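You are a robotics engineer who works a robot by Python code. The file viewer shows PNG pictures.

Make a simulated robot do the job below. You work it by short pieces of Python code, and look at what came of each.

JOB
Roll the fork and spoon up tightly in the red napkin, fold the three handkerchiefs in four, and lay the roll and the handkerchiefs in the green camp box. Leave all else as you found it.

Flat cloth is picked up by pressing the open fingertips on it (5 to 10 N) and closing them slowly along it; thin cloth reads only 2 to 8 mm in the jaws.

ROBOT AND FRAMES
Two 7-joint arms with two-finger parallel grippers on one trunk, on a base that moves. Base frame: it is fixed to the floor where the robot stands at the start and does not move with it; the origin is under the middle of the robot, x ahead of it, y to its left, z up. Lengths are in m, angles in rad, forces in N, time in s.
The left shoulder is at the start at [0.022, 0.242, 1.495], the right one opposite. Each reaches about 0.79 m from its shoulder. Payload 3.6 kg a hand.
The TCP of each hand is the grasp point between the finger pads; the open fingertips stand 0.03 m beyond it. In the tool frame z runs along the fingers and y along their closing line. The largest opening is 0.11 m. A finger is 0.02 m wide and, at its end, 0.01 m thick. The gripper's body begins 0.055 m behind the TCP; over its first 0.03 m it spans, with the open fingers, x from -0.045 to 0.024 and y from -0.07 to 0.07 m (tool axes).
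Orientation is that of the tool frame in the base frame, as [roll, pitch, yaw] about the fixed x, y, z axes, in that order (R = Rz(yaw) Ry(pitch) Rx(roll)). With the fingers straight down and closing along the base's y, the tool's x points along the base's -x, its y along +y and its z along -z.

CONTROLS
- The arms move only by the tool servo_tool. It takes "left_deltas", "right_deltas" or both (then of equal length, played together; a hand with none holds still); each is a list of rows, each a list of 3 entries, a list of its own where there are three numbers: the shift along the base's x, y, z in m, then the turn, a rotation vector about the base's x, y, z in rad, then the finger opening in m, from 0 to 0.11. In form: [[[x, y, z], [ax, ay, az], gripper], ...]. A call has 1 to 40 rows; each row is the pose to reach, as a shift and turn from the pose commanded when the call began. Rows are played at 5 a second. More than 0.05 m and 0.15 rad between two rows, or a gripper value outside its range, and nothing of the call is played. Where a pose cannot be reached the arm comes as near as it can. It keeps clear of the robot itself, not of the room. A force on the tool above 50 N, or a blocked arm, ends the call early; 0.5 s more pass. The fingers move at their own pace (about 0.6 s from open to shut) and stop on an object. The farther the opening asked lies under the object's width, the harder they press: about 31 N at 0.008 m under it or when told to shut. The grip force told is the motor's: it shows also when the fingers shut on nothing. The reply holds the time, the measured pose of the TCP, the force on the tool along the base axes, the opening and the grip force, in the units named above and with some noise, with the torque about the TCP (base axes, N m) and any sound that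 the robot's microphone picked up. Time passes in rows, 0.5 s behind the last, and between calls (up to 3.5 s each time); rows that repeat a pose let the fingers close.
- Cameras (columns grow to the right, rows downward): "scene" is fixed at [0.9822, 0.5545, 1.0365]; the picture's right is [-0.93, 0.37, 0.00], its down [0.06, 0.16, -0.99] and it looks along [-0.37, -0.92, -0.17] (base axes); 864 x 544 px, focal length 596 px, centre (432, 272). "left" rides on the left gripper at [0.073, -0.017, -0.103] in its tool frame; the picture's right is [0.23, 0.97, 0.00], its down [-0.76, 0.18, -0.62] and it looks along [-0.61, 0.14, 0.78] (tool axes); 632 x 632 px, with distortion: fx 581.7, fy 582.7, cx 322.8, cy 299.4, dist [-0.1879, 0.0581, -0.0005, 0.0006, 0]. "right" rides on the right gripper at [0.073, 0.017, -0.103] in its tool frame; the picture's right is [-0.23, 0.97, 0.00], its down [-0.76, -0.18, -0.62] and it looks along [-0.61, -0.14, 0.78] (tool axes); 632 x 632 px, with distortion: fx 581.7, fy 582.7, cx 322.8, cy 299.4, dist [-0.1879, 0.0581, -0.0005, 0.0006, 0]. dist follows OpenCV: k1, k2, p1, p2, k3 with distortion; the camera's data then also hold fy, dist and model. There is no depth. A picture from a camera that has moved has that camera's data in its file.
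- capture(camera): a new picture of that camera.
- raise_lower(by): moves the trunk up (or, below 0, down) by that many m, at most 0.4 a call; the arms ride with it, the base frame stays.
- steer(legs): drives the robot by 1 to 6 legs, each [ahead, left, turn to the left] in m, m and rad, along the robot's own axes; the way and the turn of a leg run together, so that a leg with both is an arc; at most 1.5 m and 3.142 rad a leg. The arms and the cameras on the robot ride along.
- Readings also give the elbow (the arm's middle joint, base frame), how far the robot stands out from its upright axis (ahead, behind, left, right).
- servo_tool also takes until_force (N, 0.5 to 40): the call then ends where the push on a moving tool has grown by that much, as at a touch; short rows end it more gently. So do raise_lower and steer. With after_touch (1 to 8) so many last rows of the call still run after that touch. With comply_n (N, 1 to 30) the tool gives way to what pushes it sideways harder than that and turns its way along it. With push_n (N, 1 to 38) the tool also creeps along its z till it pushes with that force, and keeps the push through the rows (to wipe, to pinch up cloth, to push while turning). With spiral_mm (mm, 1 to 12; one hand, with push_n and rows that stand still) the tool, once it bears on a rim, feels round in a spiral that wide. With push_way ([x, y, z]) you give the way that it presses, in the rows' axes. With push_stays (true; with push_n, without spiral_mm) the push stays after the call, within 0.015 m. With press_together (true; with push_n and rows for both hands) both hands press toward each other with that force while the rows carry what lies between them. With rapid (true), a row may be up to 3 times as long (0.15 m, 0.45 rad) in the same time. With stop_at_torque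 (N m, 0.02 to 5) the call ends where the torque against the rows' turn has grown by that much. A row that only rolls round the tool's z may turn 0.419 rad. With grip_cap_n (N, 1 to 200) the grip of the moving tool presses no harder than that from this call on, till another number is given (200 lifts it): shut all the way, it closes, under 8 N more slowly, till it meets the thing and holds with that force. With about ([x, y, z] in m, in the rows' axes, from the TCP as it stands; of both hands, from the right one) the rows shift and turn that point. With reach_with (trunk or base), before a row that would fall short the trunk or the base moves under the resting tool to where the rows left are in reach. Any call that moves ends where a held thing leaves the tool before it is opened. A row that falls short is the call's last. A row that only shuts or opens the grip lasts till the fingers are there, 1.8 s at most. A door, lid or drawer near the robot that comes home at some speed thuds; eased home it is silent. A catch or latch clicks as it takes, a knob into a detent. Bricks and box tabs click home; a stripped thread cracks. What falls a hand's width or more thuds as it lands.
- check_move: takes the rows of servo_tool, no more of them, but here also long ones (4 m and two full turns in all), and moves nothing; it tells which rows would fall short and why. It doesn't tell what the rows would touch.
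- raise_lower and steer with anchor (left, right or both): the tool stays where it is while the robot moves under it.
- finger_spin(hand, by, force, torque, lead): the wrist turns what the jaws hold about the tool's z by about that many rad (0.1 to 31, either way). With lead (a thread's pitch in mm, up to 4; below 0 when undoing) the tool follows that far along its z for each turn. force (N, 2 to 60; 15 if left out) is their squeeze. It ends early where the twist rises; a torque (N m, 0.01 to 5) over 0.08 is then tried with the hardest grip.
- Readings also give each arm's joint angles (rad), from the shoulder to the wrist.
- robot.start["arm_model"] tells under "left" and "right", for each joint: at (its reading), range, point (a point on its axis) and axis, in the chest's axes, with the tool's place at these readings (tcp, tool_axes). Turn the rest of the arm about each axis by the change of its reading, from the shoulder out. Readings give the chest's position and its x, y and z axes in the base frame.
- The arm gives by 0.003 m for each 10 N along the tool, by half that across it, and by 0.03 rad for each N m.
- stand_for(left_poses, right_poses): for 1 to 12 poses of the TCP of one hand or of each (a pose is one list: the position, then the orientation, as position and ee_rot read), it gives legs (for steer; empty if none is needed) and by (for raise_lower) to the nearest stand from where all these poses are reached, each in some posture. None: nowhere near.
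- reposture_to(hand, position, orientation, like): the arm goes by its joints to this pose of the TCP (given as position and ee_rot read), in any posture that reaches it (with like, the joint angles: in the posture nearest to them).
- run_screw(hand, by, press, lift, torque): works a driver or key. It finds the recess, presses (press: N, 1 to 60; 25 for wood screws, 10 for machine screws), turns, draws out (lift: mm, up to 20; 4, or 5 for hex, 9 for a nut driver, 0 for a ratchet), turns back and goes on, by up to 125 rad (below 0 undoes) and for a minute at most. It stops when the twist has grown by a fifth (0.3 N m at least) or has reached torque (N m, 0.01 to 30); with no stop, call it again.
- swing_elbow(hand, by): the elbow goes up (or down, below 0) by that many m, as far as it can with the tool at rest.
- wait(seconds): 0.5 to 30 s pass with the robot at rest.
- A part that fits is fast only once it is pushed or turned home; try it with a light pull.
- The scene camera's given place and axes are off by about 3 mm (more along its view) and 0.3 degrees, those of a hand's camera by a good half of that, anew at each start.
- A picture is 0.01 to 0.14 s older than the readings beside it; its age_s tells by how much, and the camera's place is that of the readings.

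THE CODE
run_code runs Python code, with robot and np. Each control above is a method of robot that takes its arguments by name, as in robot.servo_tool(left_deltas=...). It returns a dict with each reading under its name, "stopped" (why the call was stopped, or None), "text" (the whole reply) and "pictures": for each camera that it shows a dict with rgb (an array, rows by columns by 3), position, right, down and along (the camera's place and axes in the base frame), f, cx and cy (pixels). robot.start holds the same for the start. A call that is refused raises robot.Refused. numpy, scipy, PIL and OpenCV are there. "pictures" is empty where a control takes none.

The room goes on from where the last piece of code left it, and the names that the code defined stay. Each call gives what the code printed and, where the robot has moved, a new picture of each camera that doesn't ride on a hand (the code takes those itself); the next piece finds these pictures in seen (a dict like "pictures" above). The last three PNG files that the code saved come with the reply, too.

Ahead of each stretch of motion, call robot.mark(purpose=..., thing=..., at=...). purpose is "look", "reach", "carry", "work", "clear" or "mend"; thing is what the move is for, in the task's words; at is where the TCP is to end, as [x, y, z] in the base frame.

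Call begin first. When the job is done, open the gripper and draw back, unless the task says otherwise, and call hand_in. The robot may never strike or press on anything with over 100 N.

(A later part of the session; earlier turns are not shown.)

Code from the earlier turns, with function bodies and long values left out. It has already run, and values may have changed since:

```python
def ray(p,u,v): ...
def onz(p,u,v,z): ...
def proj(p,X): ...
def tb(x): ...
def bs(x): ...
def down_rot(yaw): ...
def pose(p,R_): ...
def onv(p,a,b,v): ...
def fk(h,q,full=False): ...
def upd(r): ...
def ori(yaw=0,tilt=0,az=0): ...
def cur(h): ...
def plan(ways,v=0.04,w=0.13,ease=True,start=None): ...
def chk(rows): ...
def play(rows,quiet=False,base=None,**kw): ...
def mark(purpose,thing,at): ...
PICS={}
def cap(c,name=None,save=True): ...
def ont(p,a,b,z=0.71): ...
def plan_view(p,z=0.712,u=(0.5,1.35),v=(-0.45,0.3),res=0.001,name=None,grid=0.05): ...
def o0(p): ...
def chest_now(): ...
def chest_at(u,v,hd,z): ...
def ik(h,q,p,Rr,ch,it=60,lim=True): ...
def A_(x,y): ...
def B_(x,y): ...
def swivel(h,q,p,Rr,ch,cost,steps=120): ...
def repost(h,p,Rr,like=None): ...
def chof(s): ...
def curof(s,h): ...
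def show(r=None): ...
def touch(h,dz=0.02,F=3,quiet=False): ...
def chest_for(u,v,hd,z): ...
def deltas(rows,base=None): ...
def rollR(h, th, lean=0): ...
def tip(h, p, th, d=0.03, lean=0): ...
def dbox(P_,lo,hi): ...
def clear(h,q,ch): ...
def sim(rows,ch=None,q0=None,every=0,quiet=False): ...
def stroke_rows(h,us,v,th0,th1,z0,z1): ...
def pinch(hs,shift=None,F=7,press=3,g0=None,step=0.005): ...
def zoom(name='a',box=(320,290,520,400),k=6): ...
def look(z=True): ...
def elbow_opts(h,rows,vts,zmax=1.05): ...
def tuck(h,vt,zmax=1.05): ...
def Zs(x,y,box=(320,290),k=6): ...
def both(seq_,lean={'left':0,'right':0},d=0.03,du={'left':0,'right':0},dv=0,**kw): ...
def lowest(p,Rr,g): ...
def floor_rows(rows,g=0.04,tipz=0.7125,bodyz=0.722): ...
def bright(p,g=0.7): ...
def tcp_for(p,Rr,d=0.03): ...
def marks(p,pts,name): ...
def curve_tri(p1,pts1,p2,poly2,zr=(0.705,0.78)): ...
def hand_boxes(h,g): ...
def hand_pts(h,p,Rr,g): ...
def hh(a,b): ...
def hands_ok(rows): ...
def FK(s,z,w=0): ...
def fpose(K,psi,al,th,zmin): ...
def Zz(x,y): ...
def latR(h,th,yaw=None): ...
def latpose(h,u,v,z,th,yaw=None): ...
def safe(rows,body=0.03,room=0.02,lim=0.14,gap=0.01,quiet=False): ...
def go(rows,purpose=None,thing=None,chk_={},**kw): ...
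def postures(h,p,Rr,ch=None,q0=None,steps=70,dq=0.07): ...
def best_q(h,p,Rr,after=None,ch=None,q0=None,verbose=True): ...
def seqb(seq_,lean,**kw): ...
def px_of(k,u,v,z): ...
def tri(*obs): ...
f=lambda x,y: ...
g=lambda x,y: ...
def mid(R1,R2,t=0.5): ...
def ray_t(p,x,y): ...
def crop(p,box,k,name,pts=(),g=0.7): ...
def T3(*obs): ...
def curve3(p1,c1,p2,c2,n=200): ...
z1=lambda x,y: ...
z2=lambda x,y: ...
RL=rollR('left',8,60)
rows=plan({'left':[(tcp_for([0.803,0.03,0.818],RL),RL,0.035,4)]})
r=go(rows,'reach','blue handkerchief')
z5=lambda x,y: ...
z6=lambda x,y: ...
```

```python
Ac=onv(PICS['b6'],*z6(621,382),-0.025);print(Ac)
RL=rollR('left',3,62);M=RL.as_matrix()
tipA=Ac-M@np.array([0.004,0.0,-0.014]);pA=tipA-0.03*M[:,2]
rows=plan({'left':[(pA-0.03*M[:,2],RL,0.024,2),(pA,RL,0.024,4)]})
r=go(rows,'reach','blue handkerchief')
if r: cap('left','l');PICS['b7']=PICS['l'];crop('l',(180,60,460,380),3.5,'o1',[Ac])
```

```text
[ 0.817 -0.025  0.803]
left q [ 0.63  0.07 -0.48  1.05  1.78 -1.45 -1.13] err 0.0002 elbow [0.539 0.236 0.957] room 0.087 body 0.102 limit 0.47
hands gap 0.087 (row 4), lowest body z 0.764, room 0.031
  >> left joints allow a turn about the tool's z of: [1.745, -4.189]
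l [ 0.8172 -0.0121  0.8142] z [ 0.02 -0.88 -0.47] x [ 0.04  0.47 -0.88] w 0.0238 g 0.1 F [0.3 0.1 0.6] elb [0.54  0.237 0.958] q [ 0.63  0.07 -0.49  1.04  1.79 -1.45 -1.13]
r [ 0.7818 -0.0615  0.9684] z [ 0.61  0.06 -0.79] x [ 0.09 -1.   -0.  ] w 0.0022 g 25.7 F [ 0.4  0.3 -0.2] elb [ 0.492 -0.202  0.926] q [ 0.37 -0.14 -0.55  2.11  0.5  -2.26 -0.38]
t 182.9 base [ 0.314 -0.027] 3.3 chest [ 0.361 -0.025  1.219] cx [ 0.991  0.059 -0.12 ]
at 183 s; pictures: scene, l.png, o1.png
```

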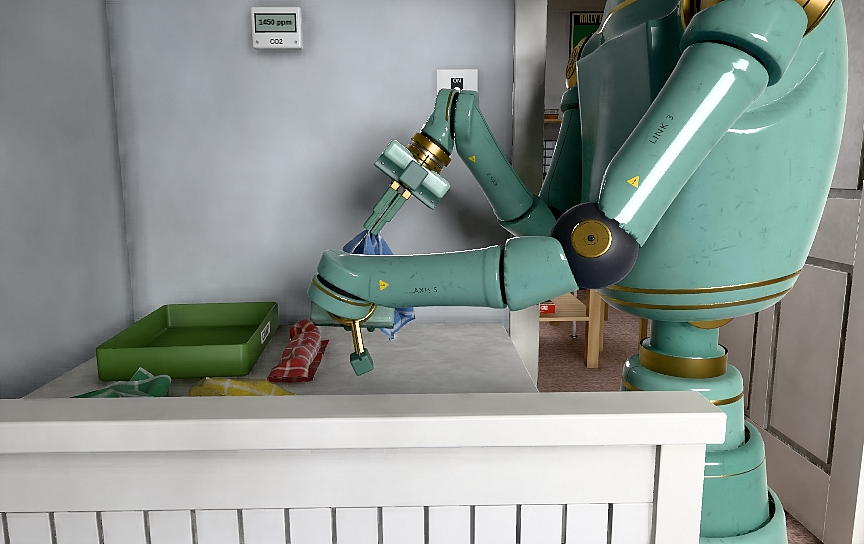

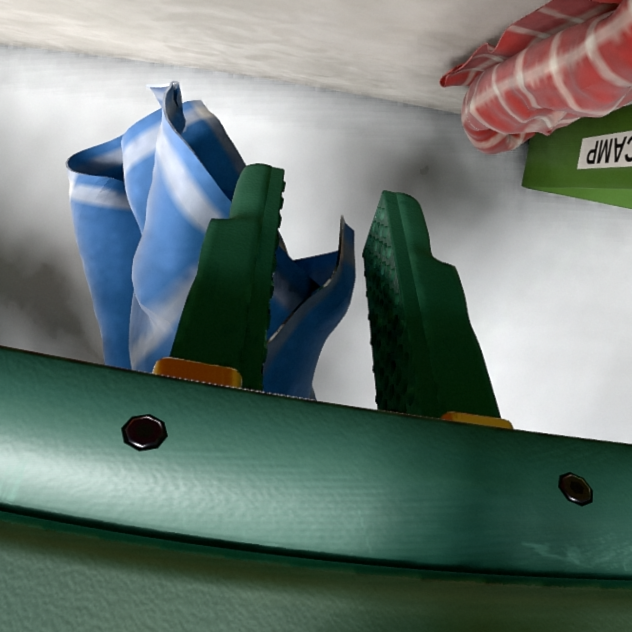

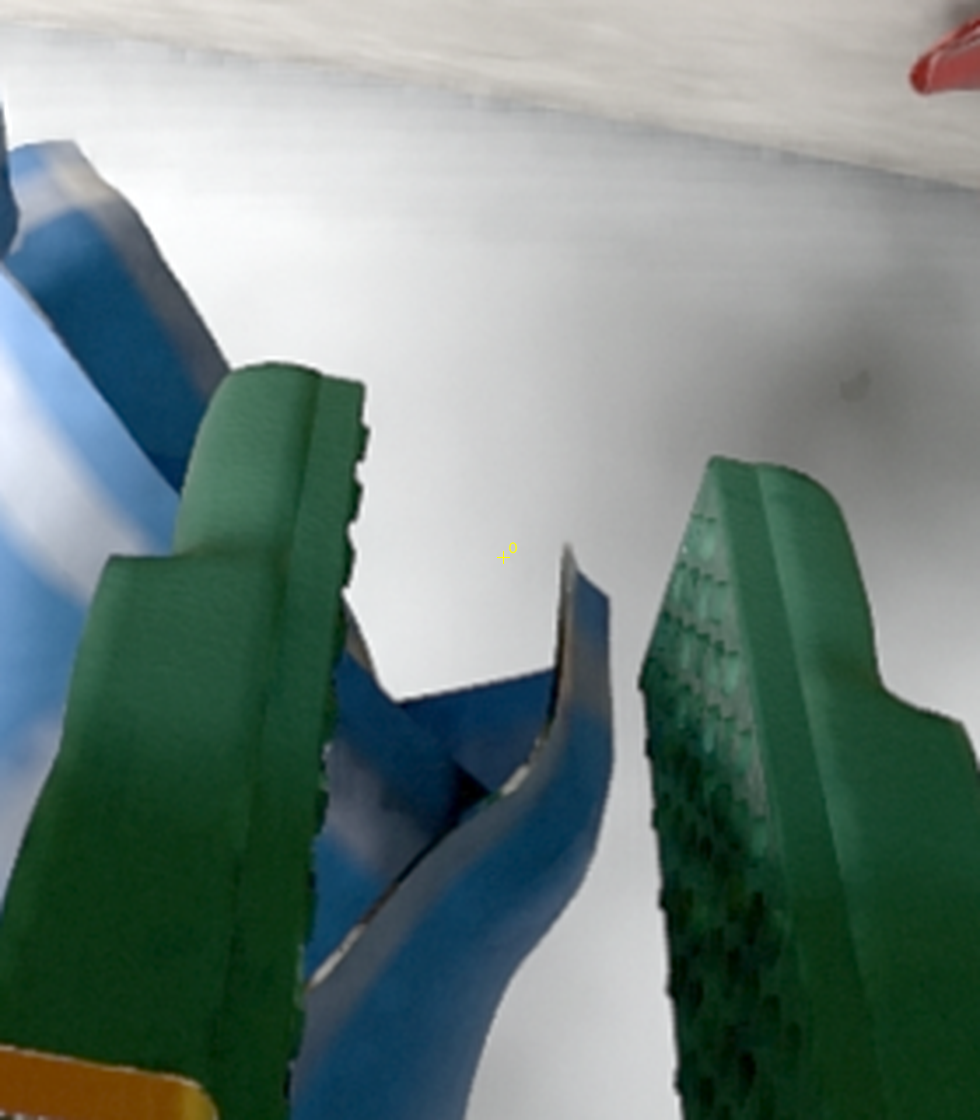

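```python
print(T3(('b6',*z6(621,382)),('b7',342,214.8)))
p1=pA+M@np.array([-0.002,0,0.003])+[0.002,0,0]
rows={'left':[(pA+(p1-pA)*0.6,RL,0.018),(p1,RL,0.0),(p1,RL,0.0)]}
mark('reach','blue handkerchief',p1);r=play(rows,grip_cap_n=200)
cap('left','l');crop('l',(180,60,460,380),3.5,'o1');
```

```text
(array([ 0.8199, -0.0302,  0.802 ]), [0.0021, 0.0021])
  >> left joints allow a turn about the tool's z of: [1.745, -4.189]
l [ 0.8182 -0.017   0.8143] z [ 0.02 -0.88 -0.47] x [ 0.04  0.47 -0.88] w 0.0003 g 30.7 F [0.2 0.3 0.5] elb [0.542 0.233 0.959] q [ 0.64  0.06 -0.49  1.03  1.78 -1.45 -1.13]
r [ 0.7818 -0.0615  0.9684] z [ 0.61  0.06 -0.79] x [ 0.09 -1.   -0.  ] w 0.0022 g 25.1 F [ 0.4  0.3 -0.2] elb [ 0.492 -0.202  0.926] q [ 0.37 -0.14 -0.55  2.11  0.5  -2.26 -0.38]
t 183.6 base [ 0.314 -0.027] 3.3 chest [ 0.361 -0.025  1.219] cx [ 0.991  0.059 -0.12 ]
at 184 s; pictures: scene, l.png, o1.png
```

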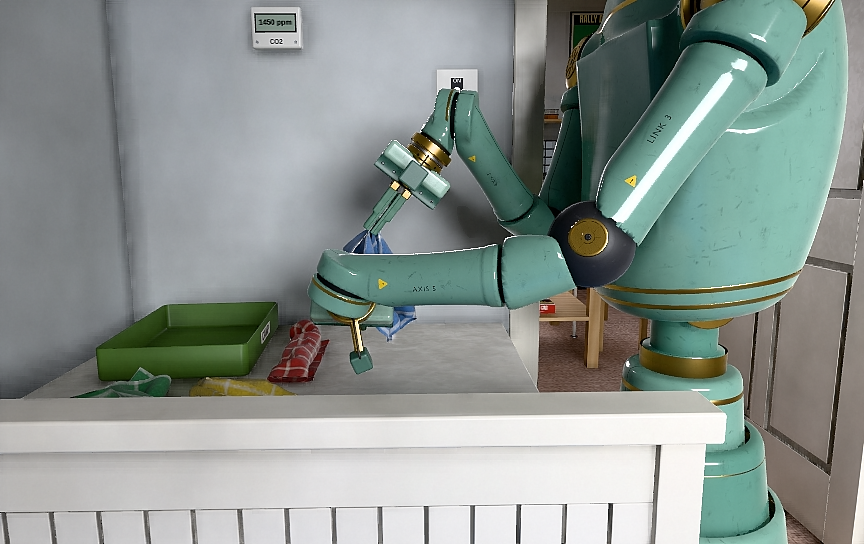

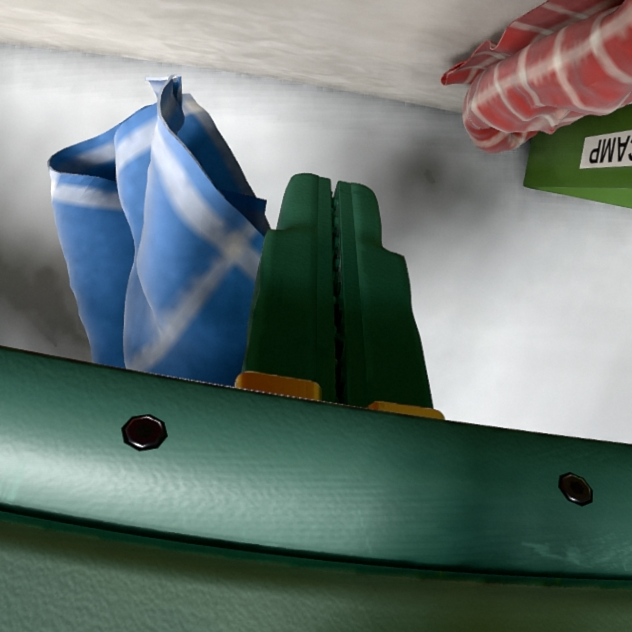

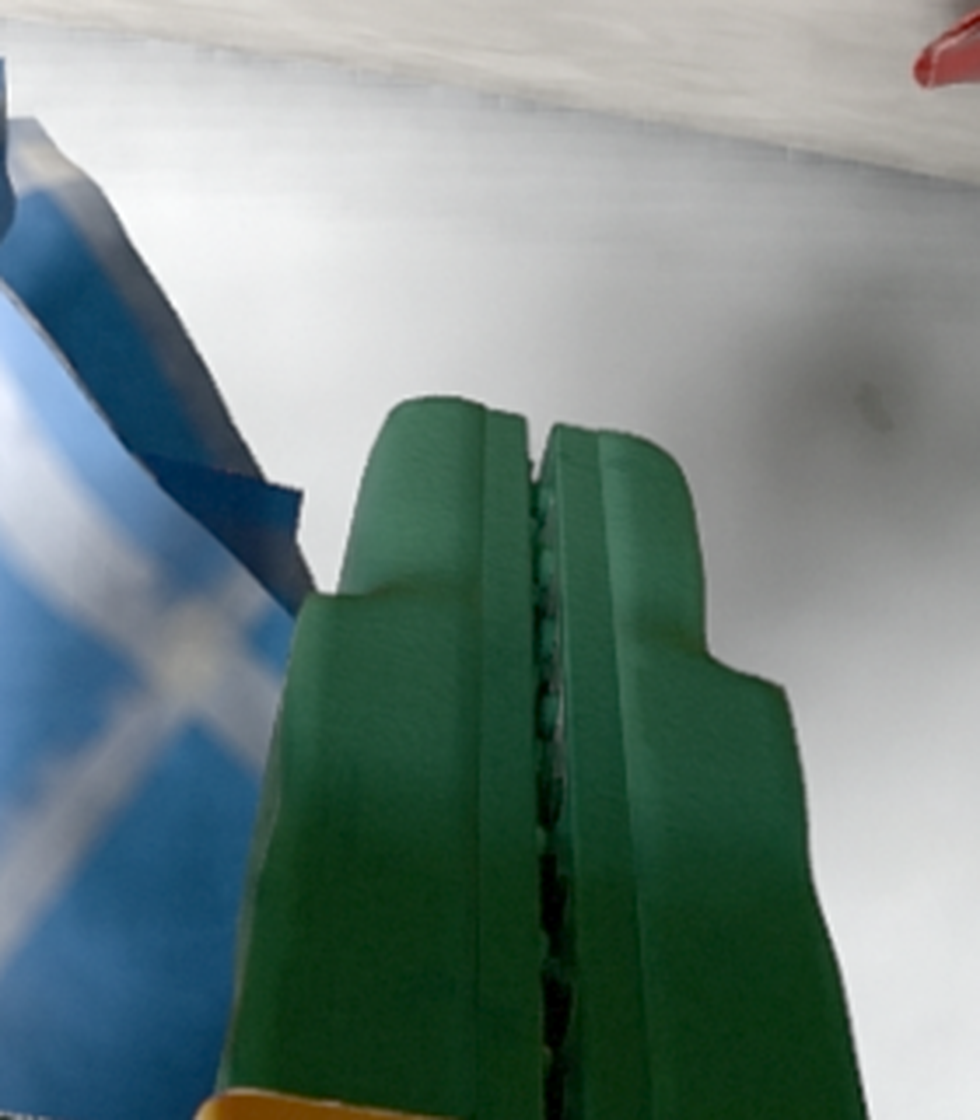

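```python
RL=rollR('left',25,25);RR=rollR('right',32,0)
rows=plan({'left':[(tcp_for([0.81,0.0,0.835],mid(cur('left')[1],RL,0.4)),mid(cur('left')[1],RL,0.4),0.0,3),(tcp_for([0.80,0.03,0.915],RL),RL,0.0,5)],'right':[(tcp_for([0.80,-0.07,0.94],RR),RR,0.0),(tcp_for([0.80,-0.085,0.93],RR),RR,0.0)]})
r=go(rows,'work','blue handkerchief')
if r: look(False); zoom('a',(290,200,470,380),6)
```

```text
left q [ 0.68  0.34 -0.73  1.96  1.23 -1.78 -0.23] err 0.0000 elbow [0.537 0.315 0.973] room 0.090 body 0.111 limit 0.54
right q [ 0.36 -0.2  -0.44  2.08  0.53 -2.36 -0.36] err 0.0000 elbow [ 0.487 -0.185  0.929] room 0.090 body 0.016 limit 0.15
NOT SAFE right (np.float64(0.0), np.float64(0.09), np.float64(0.016), np.float64(0.15))
hands gap 0.063 (row 7), lowest body z 0.786, room 0.063
at 184 s; pictures: none, as the robot has not moved
```

```python
RL=rollR('left',28,28)
rows=plan({'left':[(tcp_for([0.81,0.005,0.835],mid(cur('left')[1],RL,0.4)),mid(cur('left')[1],RL,0.4),0.0,3),(tcp_for([0.80,0.05,0.925],RL),RL,0.0,5)]})
r=go(rows,'work','blue handkerchief')
if r: look(False); zoom('a',(290,200,470,380),6)
```

```text
left q [ 0.62  0.4  -0.65  2.02  1.24 -1.71 -0.34] err 0.0000 elbow [0.52  0.333 0.97 ] room 0.088 body 0.110 limit 0.49
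hands gap 0.067 (row 7), lowest body z 0.784, room 0.059
  >> left joints allow a turn about the tool's z of: [2.793, -2.967]
l [0.7873 0.0652 0.9486] z [ 0.42 -0.47 -0.78] x [ 0.22  0.88 -0.41] w 0.0003 g 30.8 F [ 0.1  0.3 -0.1] elb [0.516 0.327 0.965] q [ 0.6   0.38 -0.62  2.03  1.23 -1.73 -0.35]
r [ 0.7818 -0.0614  0.9683] z [ 0.61  0.06 -0.79] x [ 0.09 -1.   -0.  ] w 0.0022 g 25.1 F [0.4 0.5 0. ] elb [ 0.491 -0.202  0.926] q [ 0.37 -0.14 -0.55  2.11  0.5  -2.26 -0.38]
t 185.8 base [ 0.314 -0.027] 3.3 chest [ 0.36  -0.025  1.219] cx [ 0.991  0.059 -0.12 ]
at 186 s; pictures: scene, l.png, r.png, a.png
```

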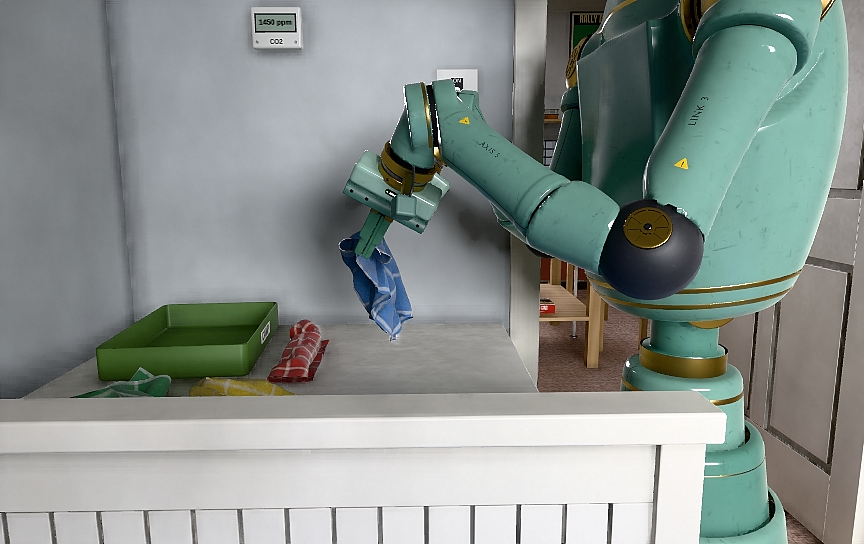

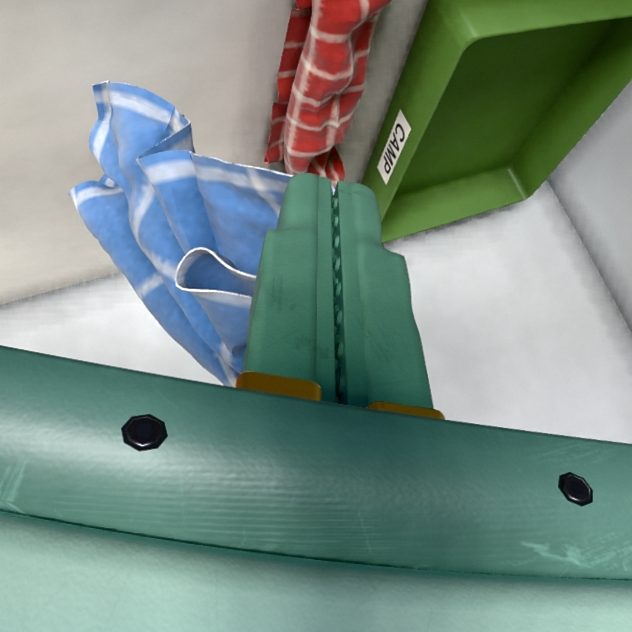

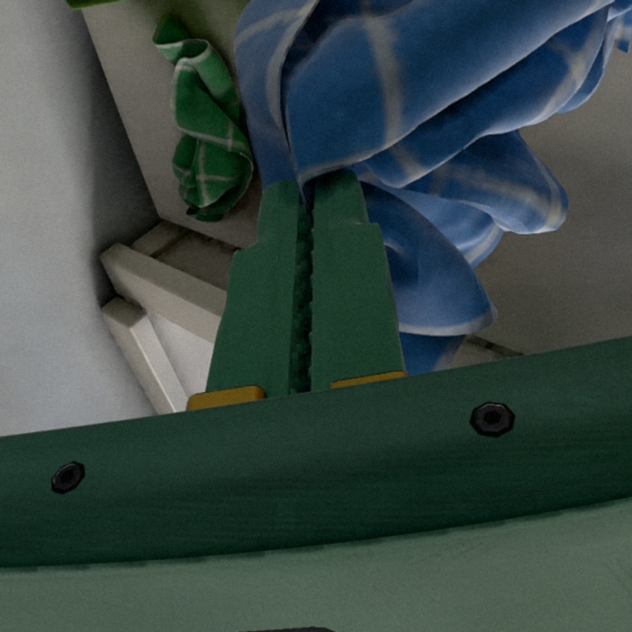

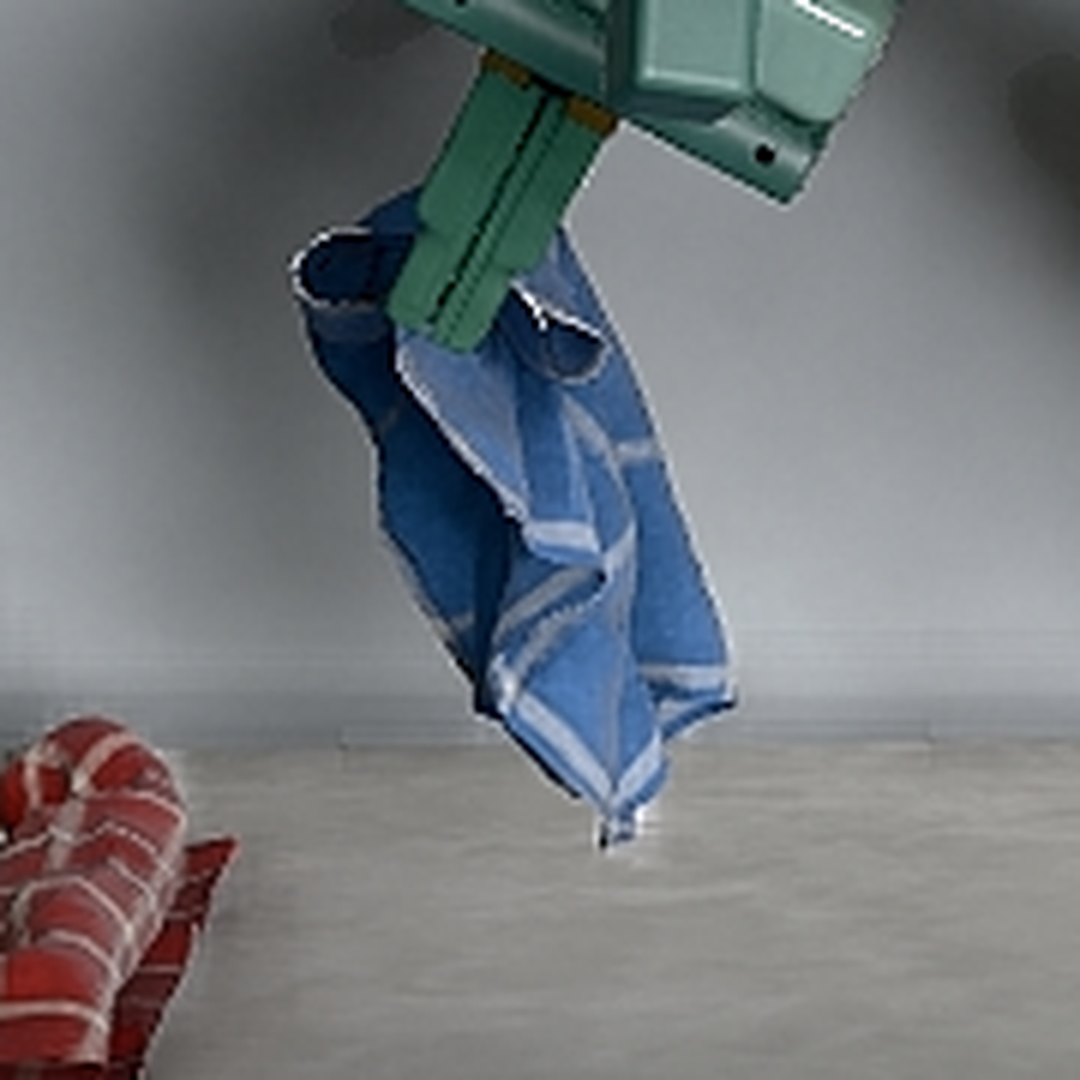

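```python
for th in (40,46,52):
    RR=rollR('right',th,0)
    rows=plan({'right':[(cur('right')[0],None,0.0,1),(tcp_for([0.80,-0.125,0.94],RR),RR,0.0,10)]})
    print(th,safe(rows))
```

```text
right q [ 0.31 -0.02 -0.46  2.23  0.52 -2.22 -0.39] err 0.0002 elbow [ 0.477 -0.242  0.916] room 0.090 body 0.038 limit 0.27
hands gap 0.068 (row 0), lowest body z 0.958, room 0.189
40 True
right q [ 0.29  0.1  -0.55  2.26  0.42 -2.06 -0.35] err 0.0002 elbow [ 0.472 -0.276  0.914] room 0.056 body 0.038 limit 0.26
hands gap 0.068 (row 0), lowest body z 0.947, room 0.189
46 True
right q [ 0.27  0.2  -0.64  2.27  0.29 -1.91 -0.3 ] err 0.0000 elbow [ 0.468 -0.307  0.916] room 0.025 body 0.038 limit 0.24
hands gap 0.068 (row 0), lowest body z 0.935, room 0.189
52 True
at 186 s; pictures: none, as the robot has not moved
```

```python
RR=rollR('right',43,0)
rows=plan({'right':[(cur('right')[0],None,0.0,1),(tcp_for([0.80,-0.125,0.935],RR),RR,0.0,10)]})
r=go(rows,'mend','blue handkerchief',grip_cap_n=2,until_force=7)
if r: look(False); zoom('a',(290,200,470,380),6)
```

```text
right q [ 0.29  0.06 -0.51  2.24  0.46 -2.12 -0.37] err 0.0002 elbow [ 0.473 -0.264  0.914] room 0.068 body 0.038 limit 0.27
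hands gap 0.068 (row 0), lowest body z 0.947, room 0.189
  >> right joints allow a turn about the tool's z of: [0.524, -4.189]
l [0.7875 0.0637 0.9485] z [ 0.42 -0.47 -0.78] x [ 0.22  0.88 -0.42] w 0.0003 g 30.8 F [ 0.4 -3.7  0.2] elb [0.516 0.327 0.965] q [ 0.6   0.38 -0.62  2.02  1.23 -1.73 -0.35]
r [ 0.7791 -0.1239  0.9575] z [ 0.68  0.01 -0.73] x [ 0.01 -1.   -0.  ] w 0.0026 g 4.3 F [ 0.5  4.3 -0.1] elb [ 0.472 -0.262  0.914] q [ 0.29  0.05 -0.51  2.24  0.46 -2.11 -0.38]
t 190.1 base [ 0.314 -0.027] 3.3 chest [ 0.36  -0.025  1.219] cx [ 0.991  0.059 -0.12 ]
at 191 s; pictures: scene, l.png, r.png, a.png
```

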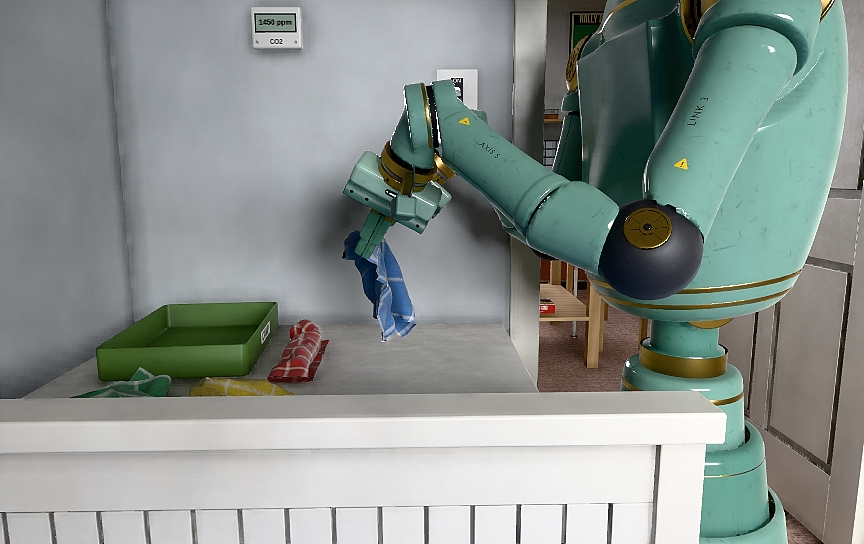

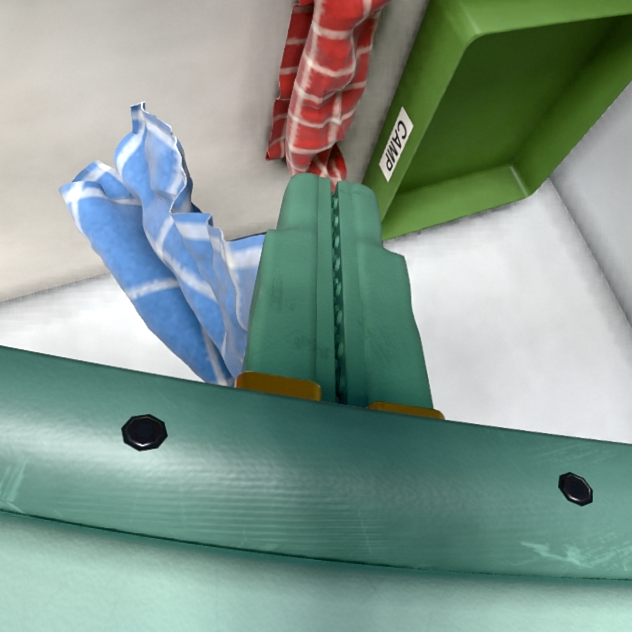

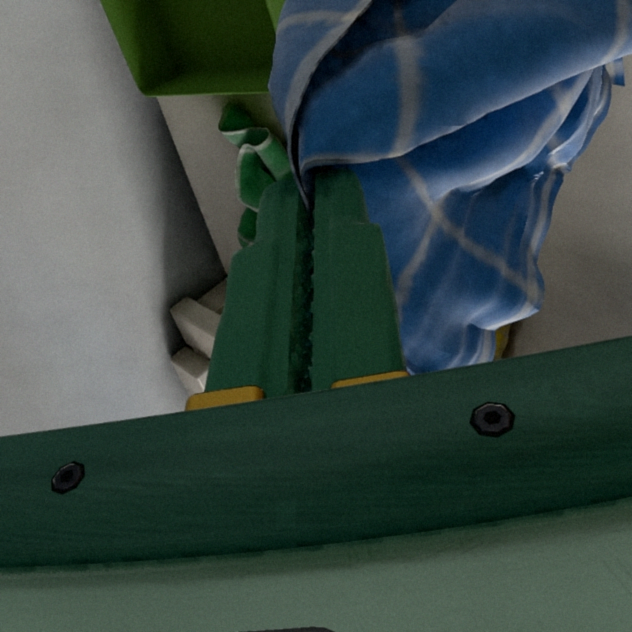

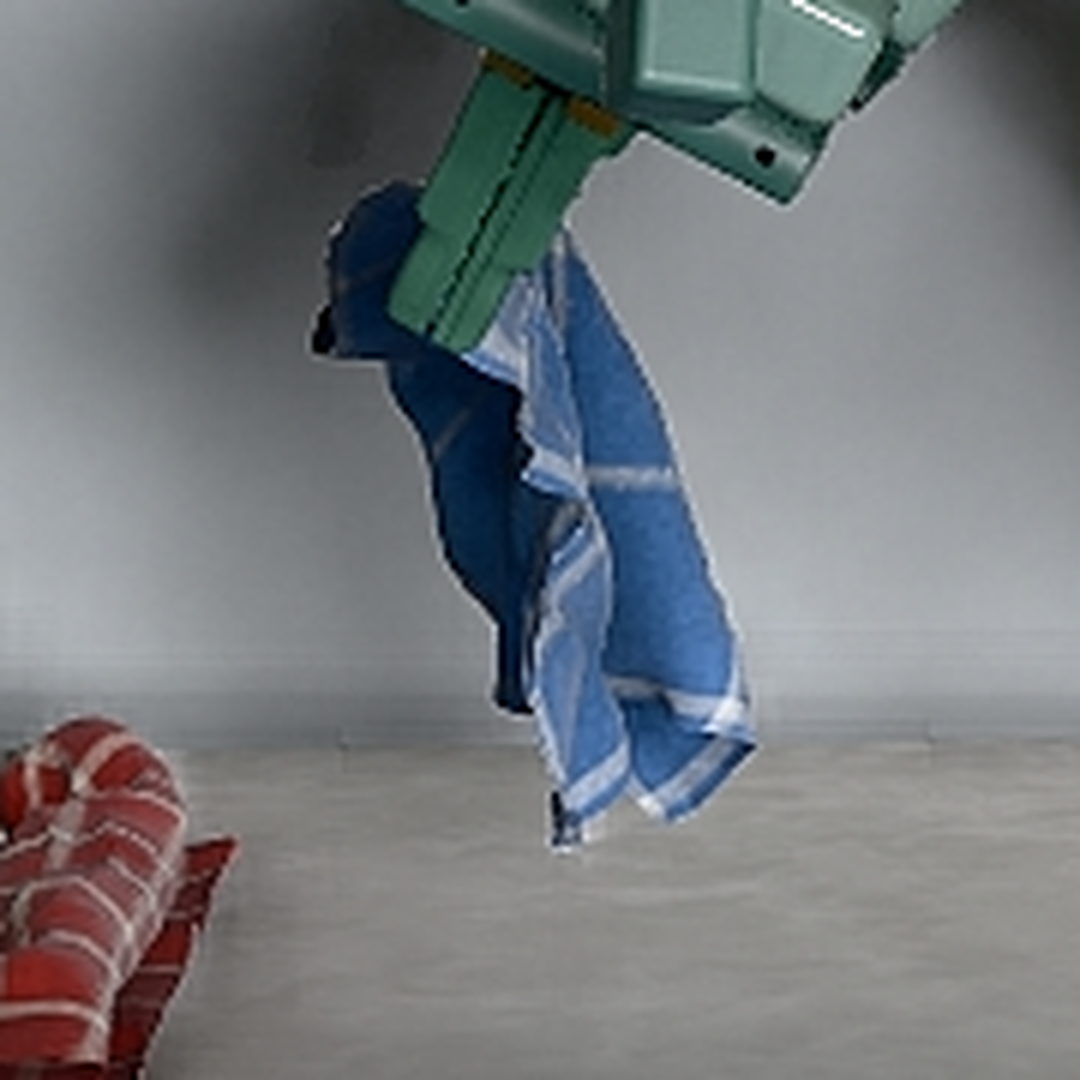

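```python
rows=plan({'right':[(cur('right')[0],None,0.0,1),(tcp_for([0.80,-0.147,0.935],RR),RR,0.0,6)]})
r=go(rows,'mend','blue handkerchief',grip_cap_n=1,until_force=6)
if r: look(False); zoom('a',(290,200,470,380),6)
```

```text
right q [ 0.27  0.1  -0.45  2.27  0.5  -2.1  -0.41] err 0.0001 elbow [ 0.467 -0.277  0.913] room 0.055 body 0.071 limit 0.24
hands gap 0.127 (row 0), lowest body z 0.947, room 0.167
  >> right joints allow a turn about the tool's z of: [0.524, -4.189]
l [0.7875 0.0641 0.9485] z [ 0.42 -0.47 -0.78] x [ 0.22  0.88 -0.42] w 0.0003 g 30.9 F [ 0.2 -2.7  0.4] elb [0.516 0.327 0.965] q [ 0.6   0.38 -0.62  2.02  1.23 -1.73 -0.35]
r [ 0.7804 -0.1483  0.9561] z [ 0.68 -0.   -0.73] x [-0. -1.  0.] w 0.0026 g 2.5 F [ 0.7  3.6 -0.1] elb [ 0.467 -0.278  0.913] q [ 0.27  0.09 -0.45  2.27  0.5  -2.1  -0.41]
t 192.7 base [ 0.314 -0.027] 3.3 chest [ 0.36  -0.025  1.219] cx [ 0.991  0.059 -0.12 ]
at 193 s; pictures: scene, l.png, r.png, a.png
```

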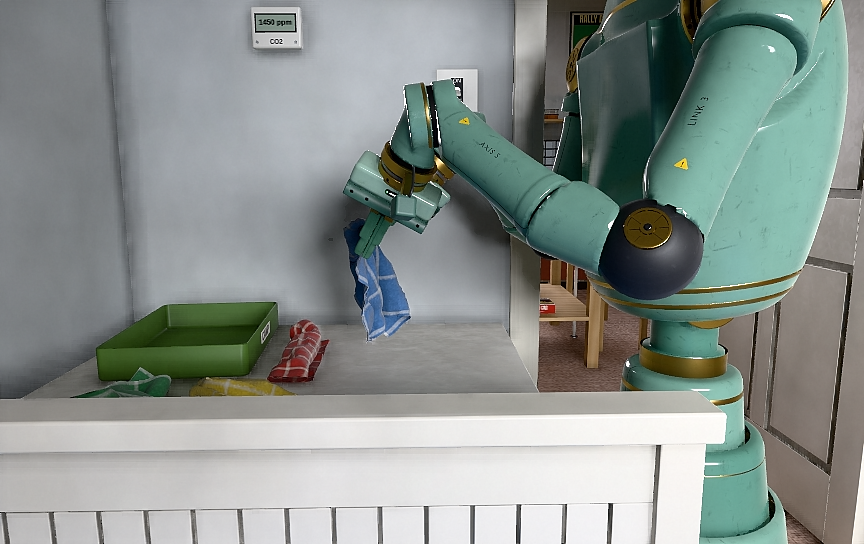

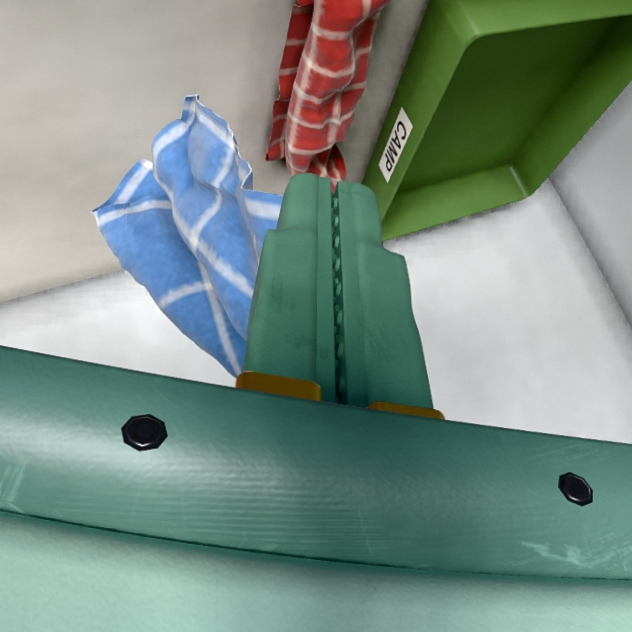

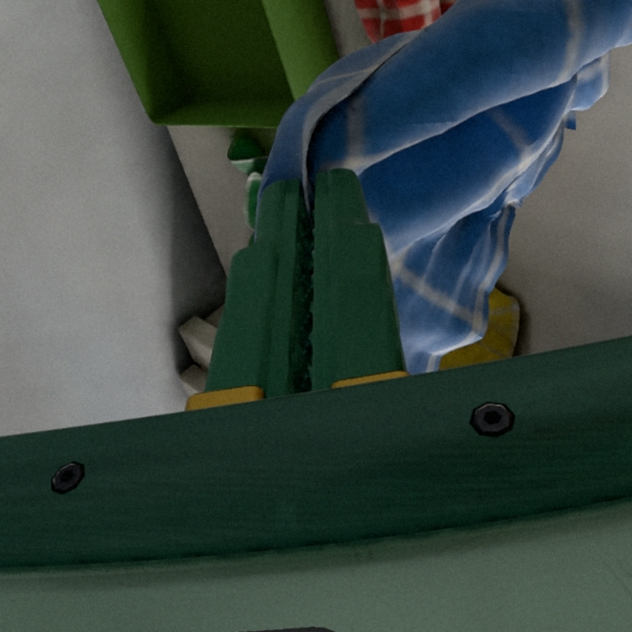

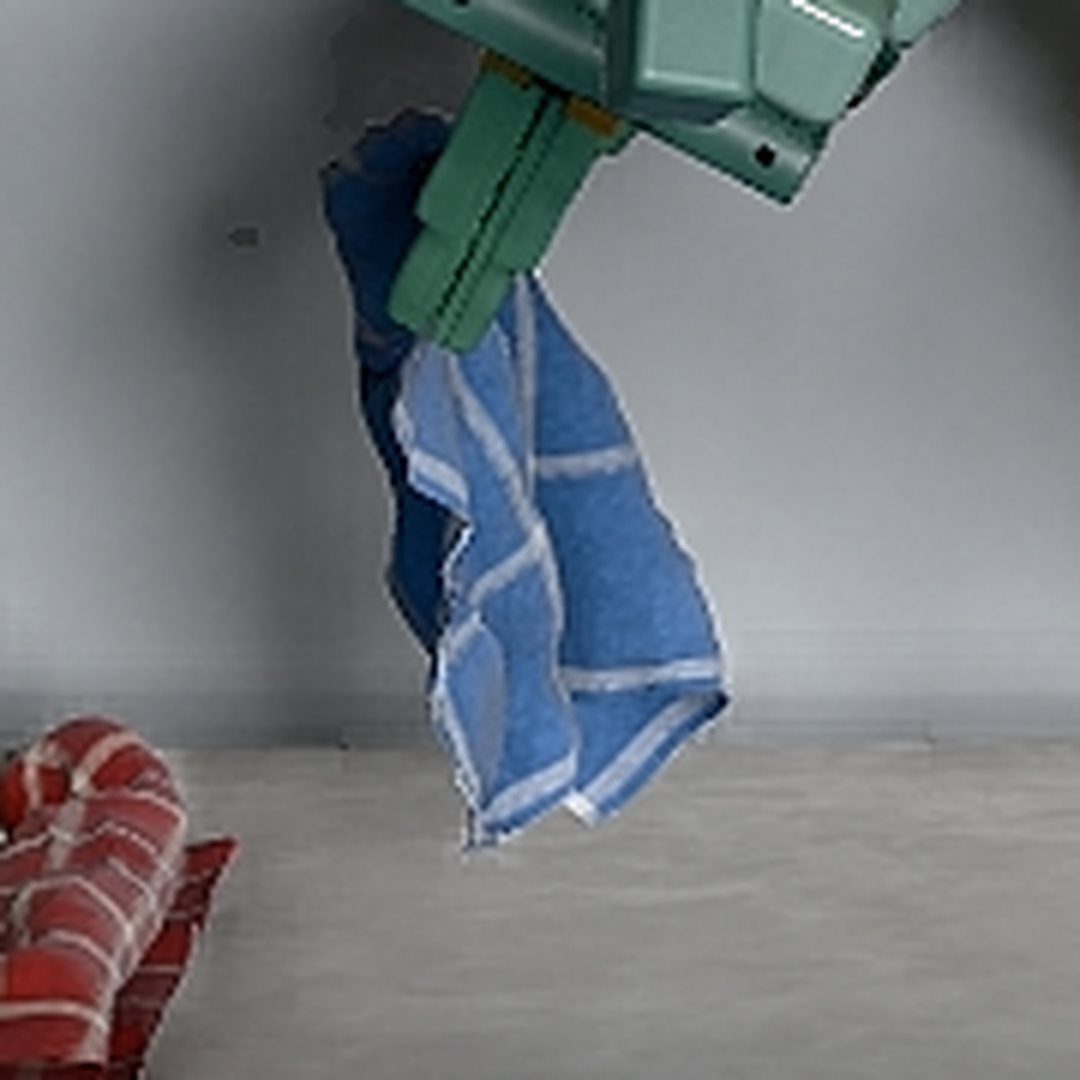

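```python
tr=cur('right')[0]+0.03*cur('right')[1].as_matrix()[:,2];tl=cur('left')[0]+0.03*cur('left')[1].as_matrix()[:,2];print(tr,tl,np.linalg.norm(tr-tl))
def on_arc(d,L): d=np.array(d,float);return tr+L*d/np.linalg.norm(d)
RL2=rollR('left',30,40)
pts=[on_arc([0.13,0.92,-0.36],0.198),on_arc([0.27,0.78,-0.56],0.205),on_arc([0.28,0.76,-0.58],0.221)];print(pts)
rows=plan({'left':[(tcp_for(pts[0],mid(RL,RL2)),mid(RL,RL2),0.0,3),(tcp_for(pts[1],RL2),RL2,0.0,3),(tcp_for(pts[2],RL2),RL2,0.0,3)]})
r=go(rows,'mend','blue handkerchief')
if r: look(False); zoom('a',(290,200,470,380),6)
```

```text
[ 0.80086171 -0.14839731  0.93420244] [0.80012168 0.04994678 0.92520762] 0.1985493197314376
[array([0.82669358, 0.03441282, 0.86266804]), array([0.85635339, 0.011912  , 0.81910857]), array([0.8629782 , 0.0202046 , 0.80553256])]
left q [ 0.56  0.23 -0.59  1.41  1.24 -1.14 -1.12] err 0.0001 elbow [0.515 0.281 0.949] room 0.086 body 0.121 limit 0.57
hands gap 0.151 (row 0), lowest body z 0.809, room 0.049
  >> left joints allow a turn about the tool's z of: [1.92, -3.316]
l [0.8512 0.0401 0.825 ] z [ 0.38 -0.64 -0.67] x [ 0.32  0.77 -0.55] w 0.0003 g 30.6 F [0.2 0.5 0.2] elb [0.515 0.282 0.949] q [ 0.56  0.23 -0.59  1.42  1.24 -1.15 -1.12]
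r [ 0.7797 -0.1481  0.9565] z [ 0.68 -0.01 -0.73] x [-0.01 -1.    0.  ] w 0.002 g 1.2 F [ 0.6  0.6 -0.1] elb [ 0.467 -0.276  0.912] q [ 0.27  0.09 -0.45  2.27  0.5  -2.11 -0.4 ]
t 195.7 base [ 0.314 -0.027] 3.3 chest [ 0.361 -0.025  1.219] cx [ 0.991  0.059 -0.121]
at 196 s; pictures: scene, l.png, r.png, a.png
```

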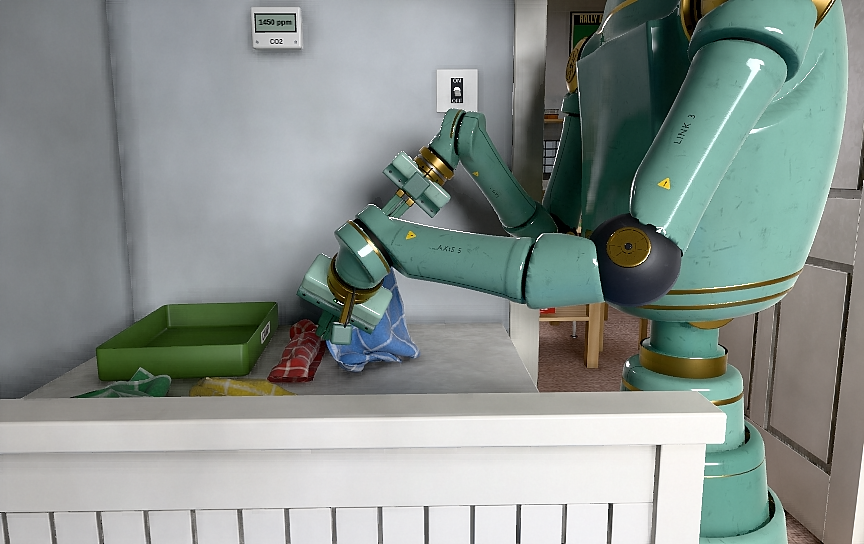

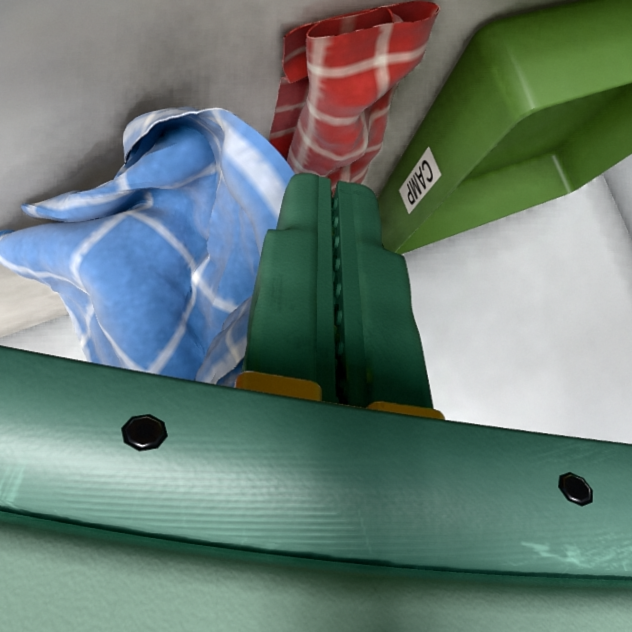

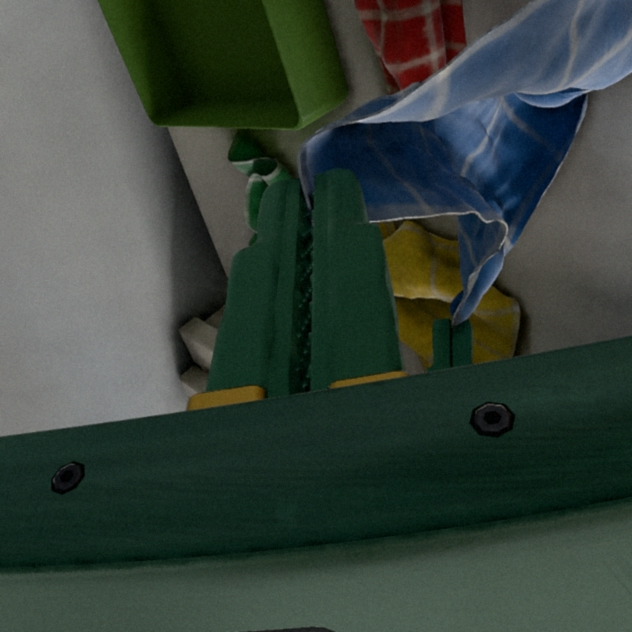

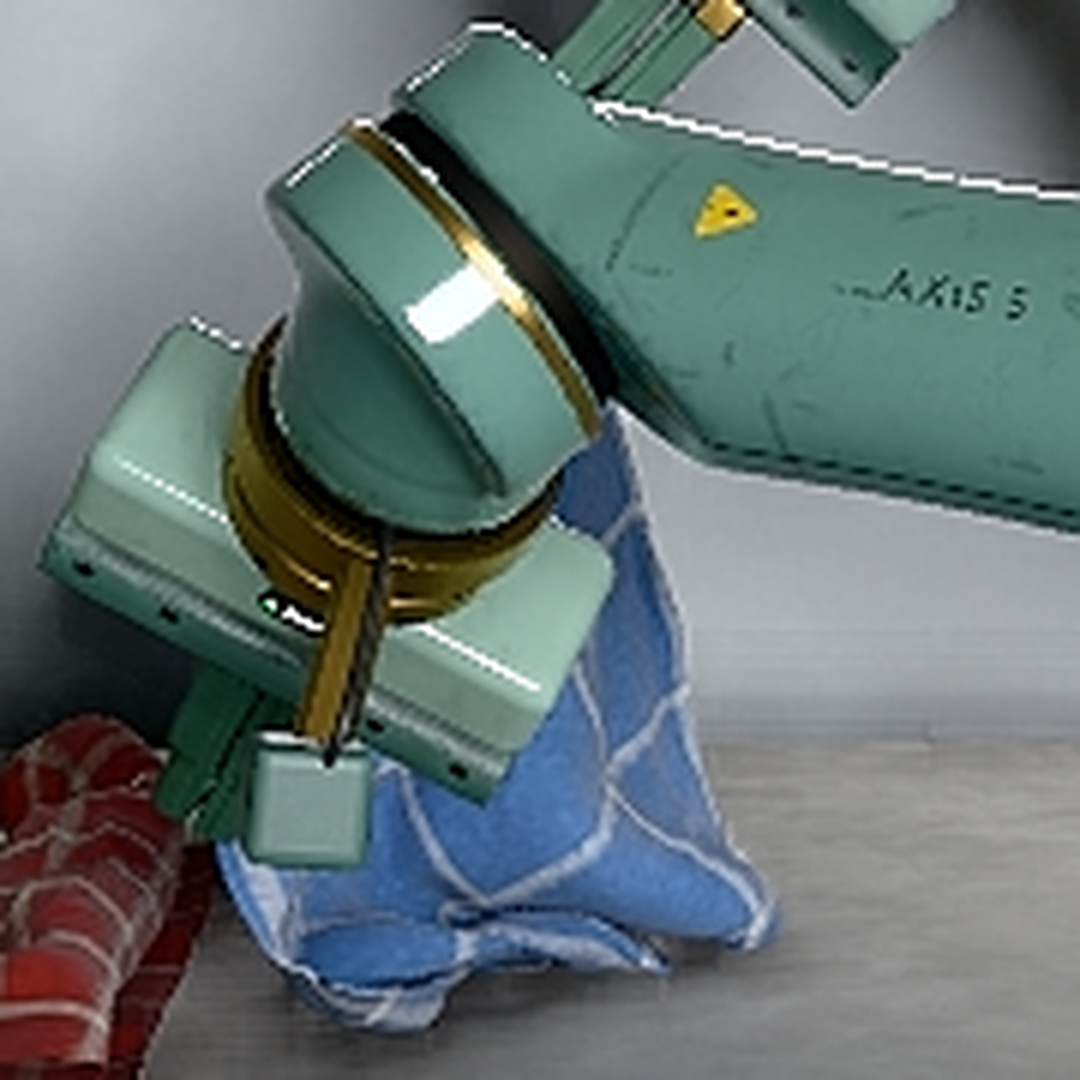

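```python
RL=rollR('left',40,15);RR=rollR('right',42,0)
rows=plan({'right':[(cur('right')[0],None,0.0,1),(tcp_for([0.81,-0.148,0.95],RR),RR,0.0,4),(tcp_for([0.815,-0.148,0.985],RR),RR,0.0,4)],
 'left':[(cur('left')[0],None,0.0,1),(tcp_for([0.825,0.075,0.90],mid(RL2,RL)),mid(RL2,RL),0.0),(tcp_for([0.815,0.09,0.985],RL),RL,0.0)]})
print([round(float(np.linalg.norm(a[0]+0.03*a[1].as_matrix()[:,2]-b[0]-0.03*b[1].as_matrix()[:,2])),3) for a,b in zip(rows['left'],rows['right'])])
r=go(rows,'work','blue handkerchief',grip_cap_n=200)
if r: look(False); zoom('a',(290,180,470,380),5)
```

```text
[0.222, 0.222, 0.222, 0.225, 0.229, 0.231, 0.233, 0.236, 0.238]
right q [ 0.39 -0.07 -0.34  2.28  0.62 -2.36 -0.44] err 0.0002 elbow [ 0.501 -0.226  0.925] room 0.055 body 0.058 limit 0.24
left q [ 0.66  0.38 -0.62  2.19  1.1  -1.99 -0.18] err 0.0000 elbow [0.532 0.328 0.975] room 0.086 body 0.123 limit 0.33
hands gap 0.169 (row 8), lowest body z 0.809, room 0.048
  >> left joints allow a turn about the tool's z of: [3.142, -1.92]
  >> right joints allow a turn about the tool's z of: [0.175, -3.491]
l [0.7966 0.0972 1.0073] z [ 0.62 -0.26 -0.74] x [ 0.17  0.97 -0.19] w 0.0003 g 31.1 F [ 0.4 -0.3  0. ] elb [0.531 0.325 0.974] q [ 0.65  0.37 -0.61  2.19  1.1  -2.   -0.19]
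r [ 0.7949 -0.1477  1.0071] z [ 0.67 -0.   -0.74] x [-0. -1.  0.] w 0.0017 g 31.6 F [ 0.5  0.9 -0.2] elb [ 0.5   -0.224  0.925] q [ 0.39 -0.08 -0.35  2.28  0.61 -2.37 -0.44]
t 198.0 base [ 0.314 -0.027] 3.3 chest [ 0.36  -0.025  1.219] cx [ 0.991  0.059 -0.12 ]
at 199 s; pictures: scene, l.png, r.png, a.png
```

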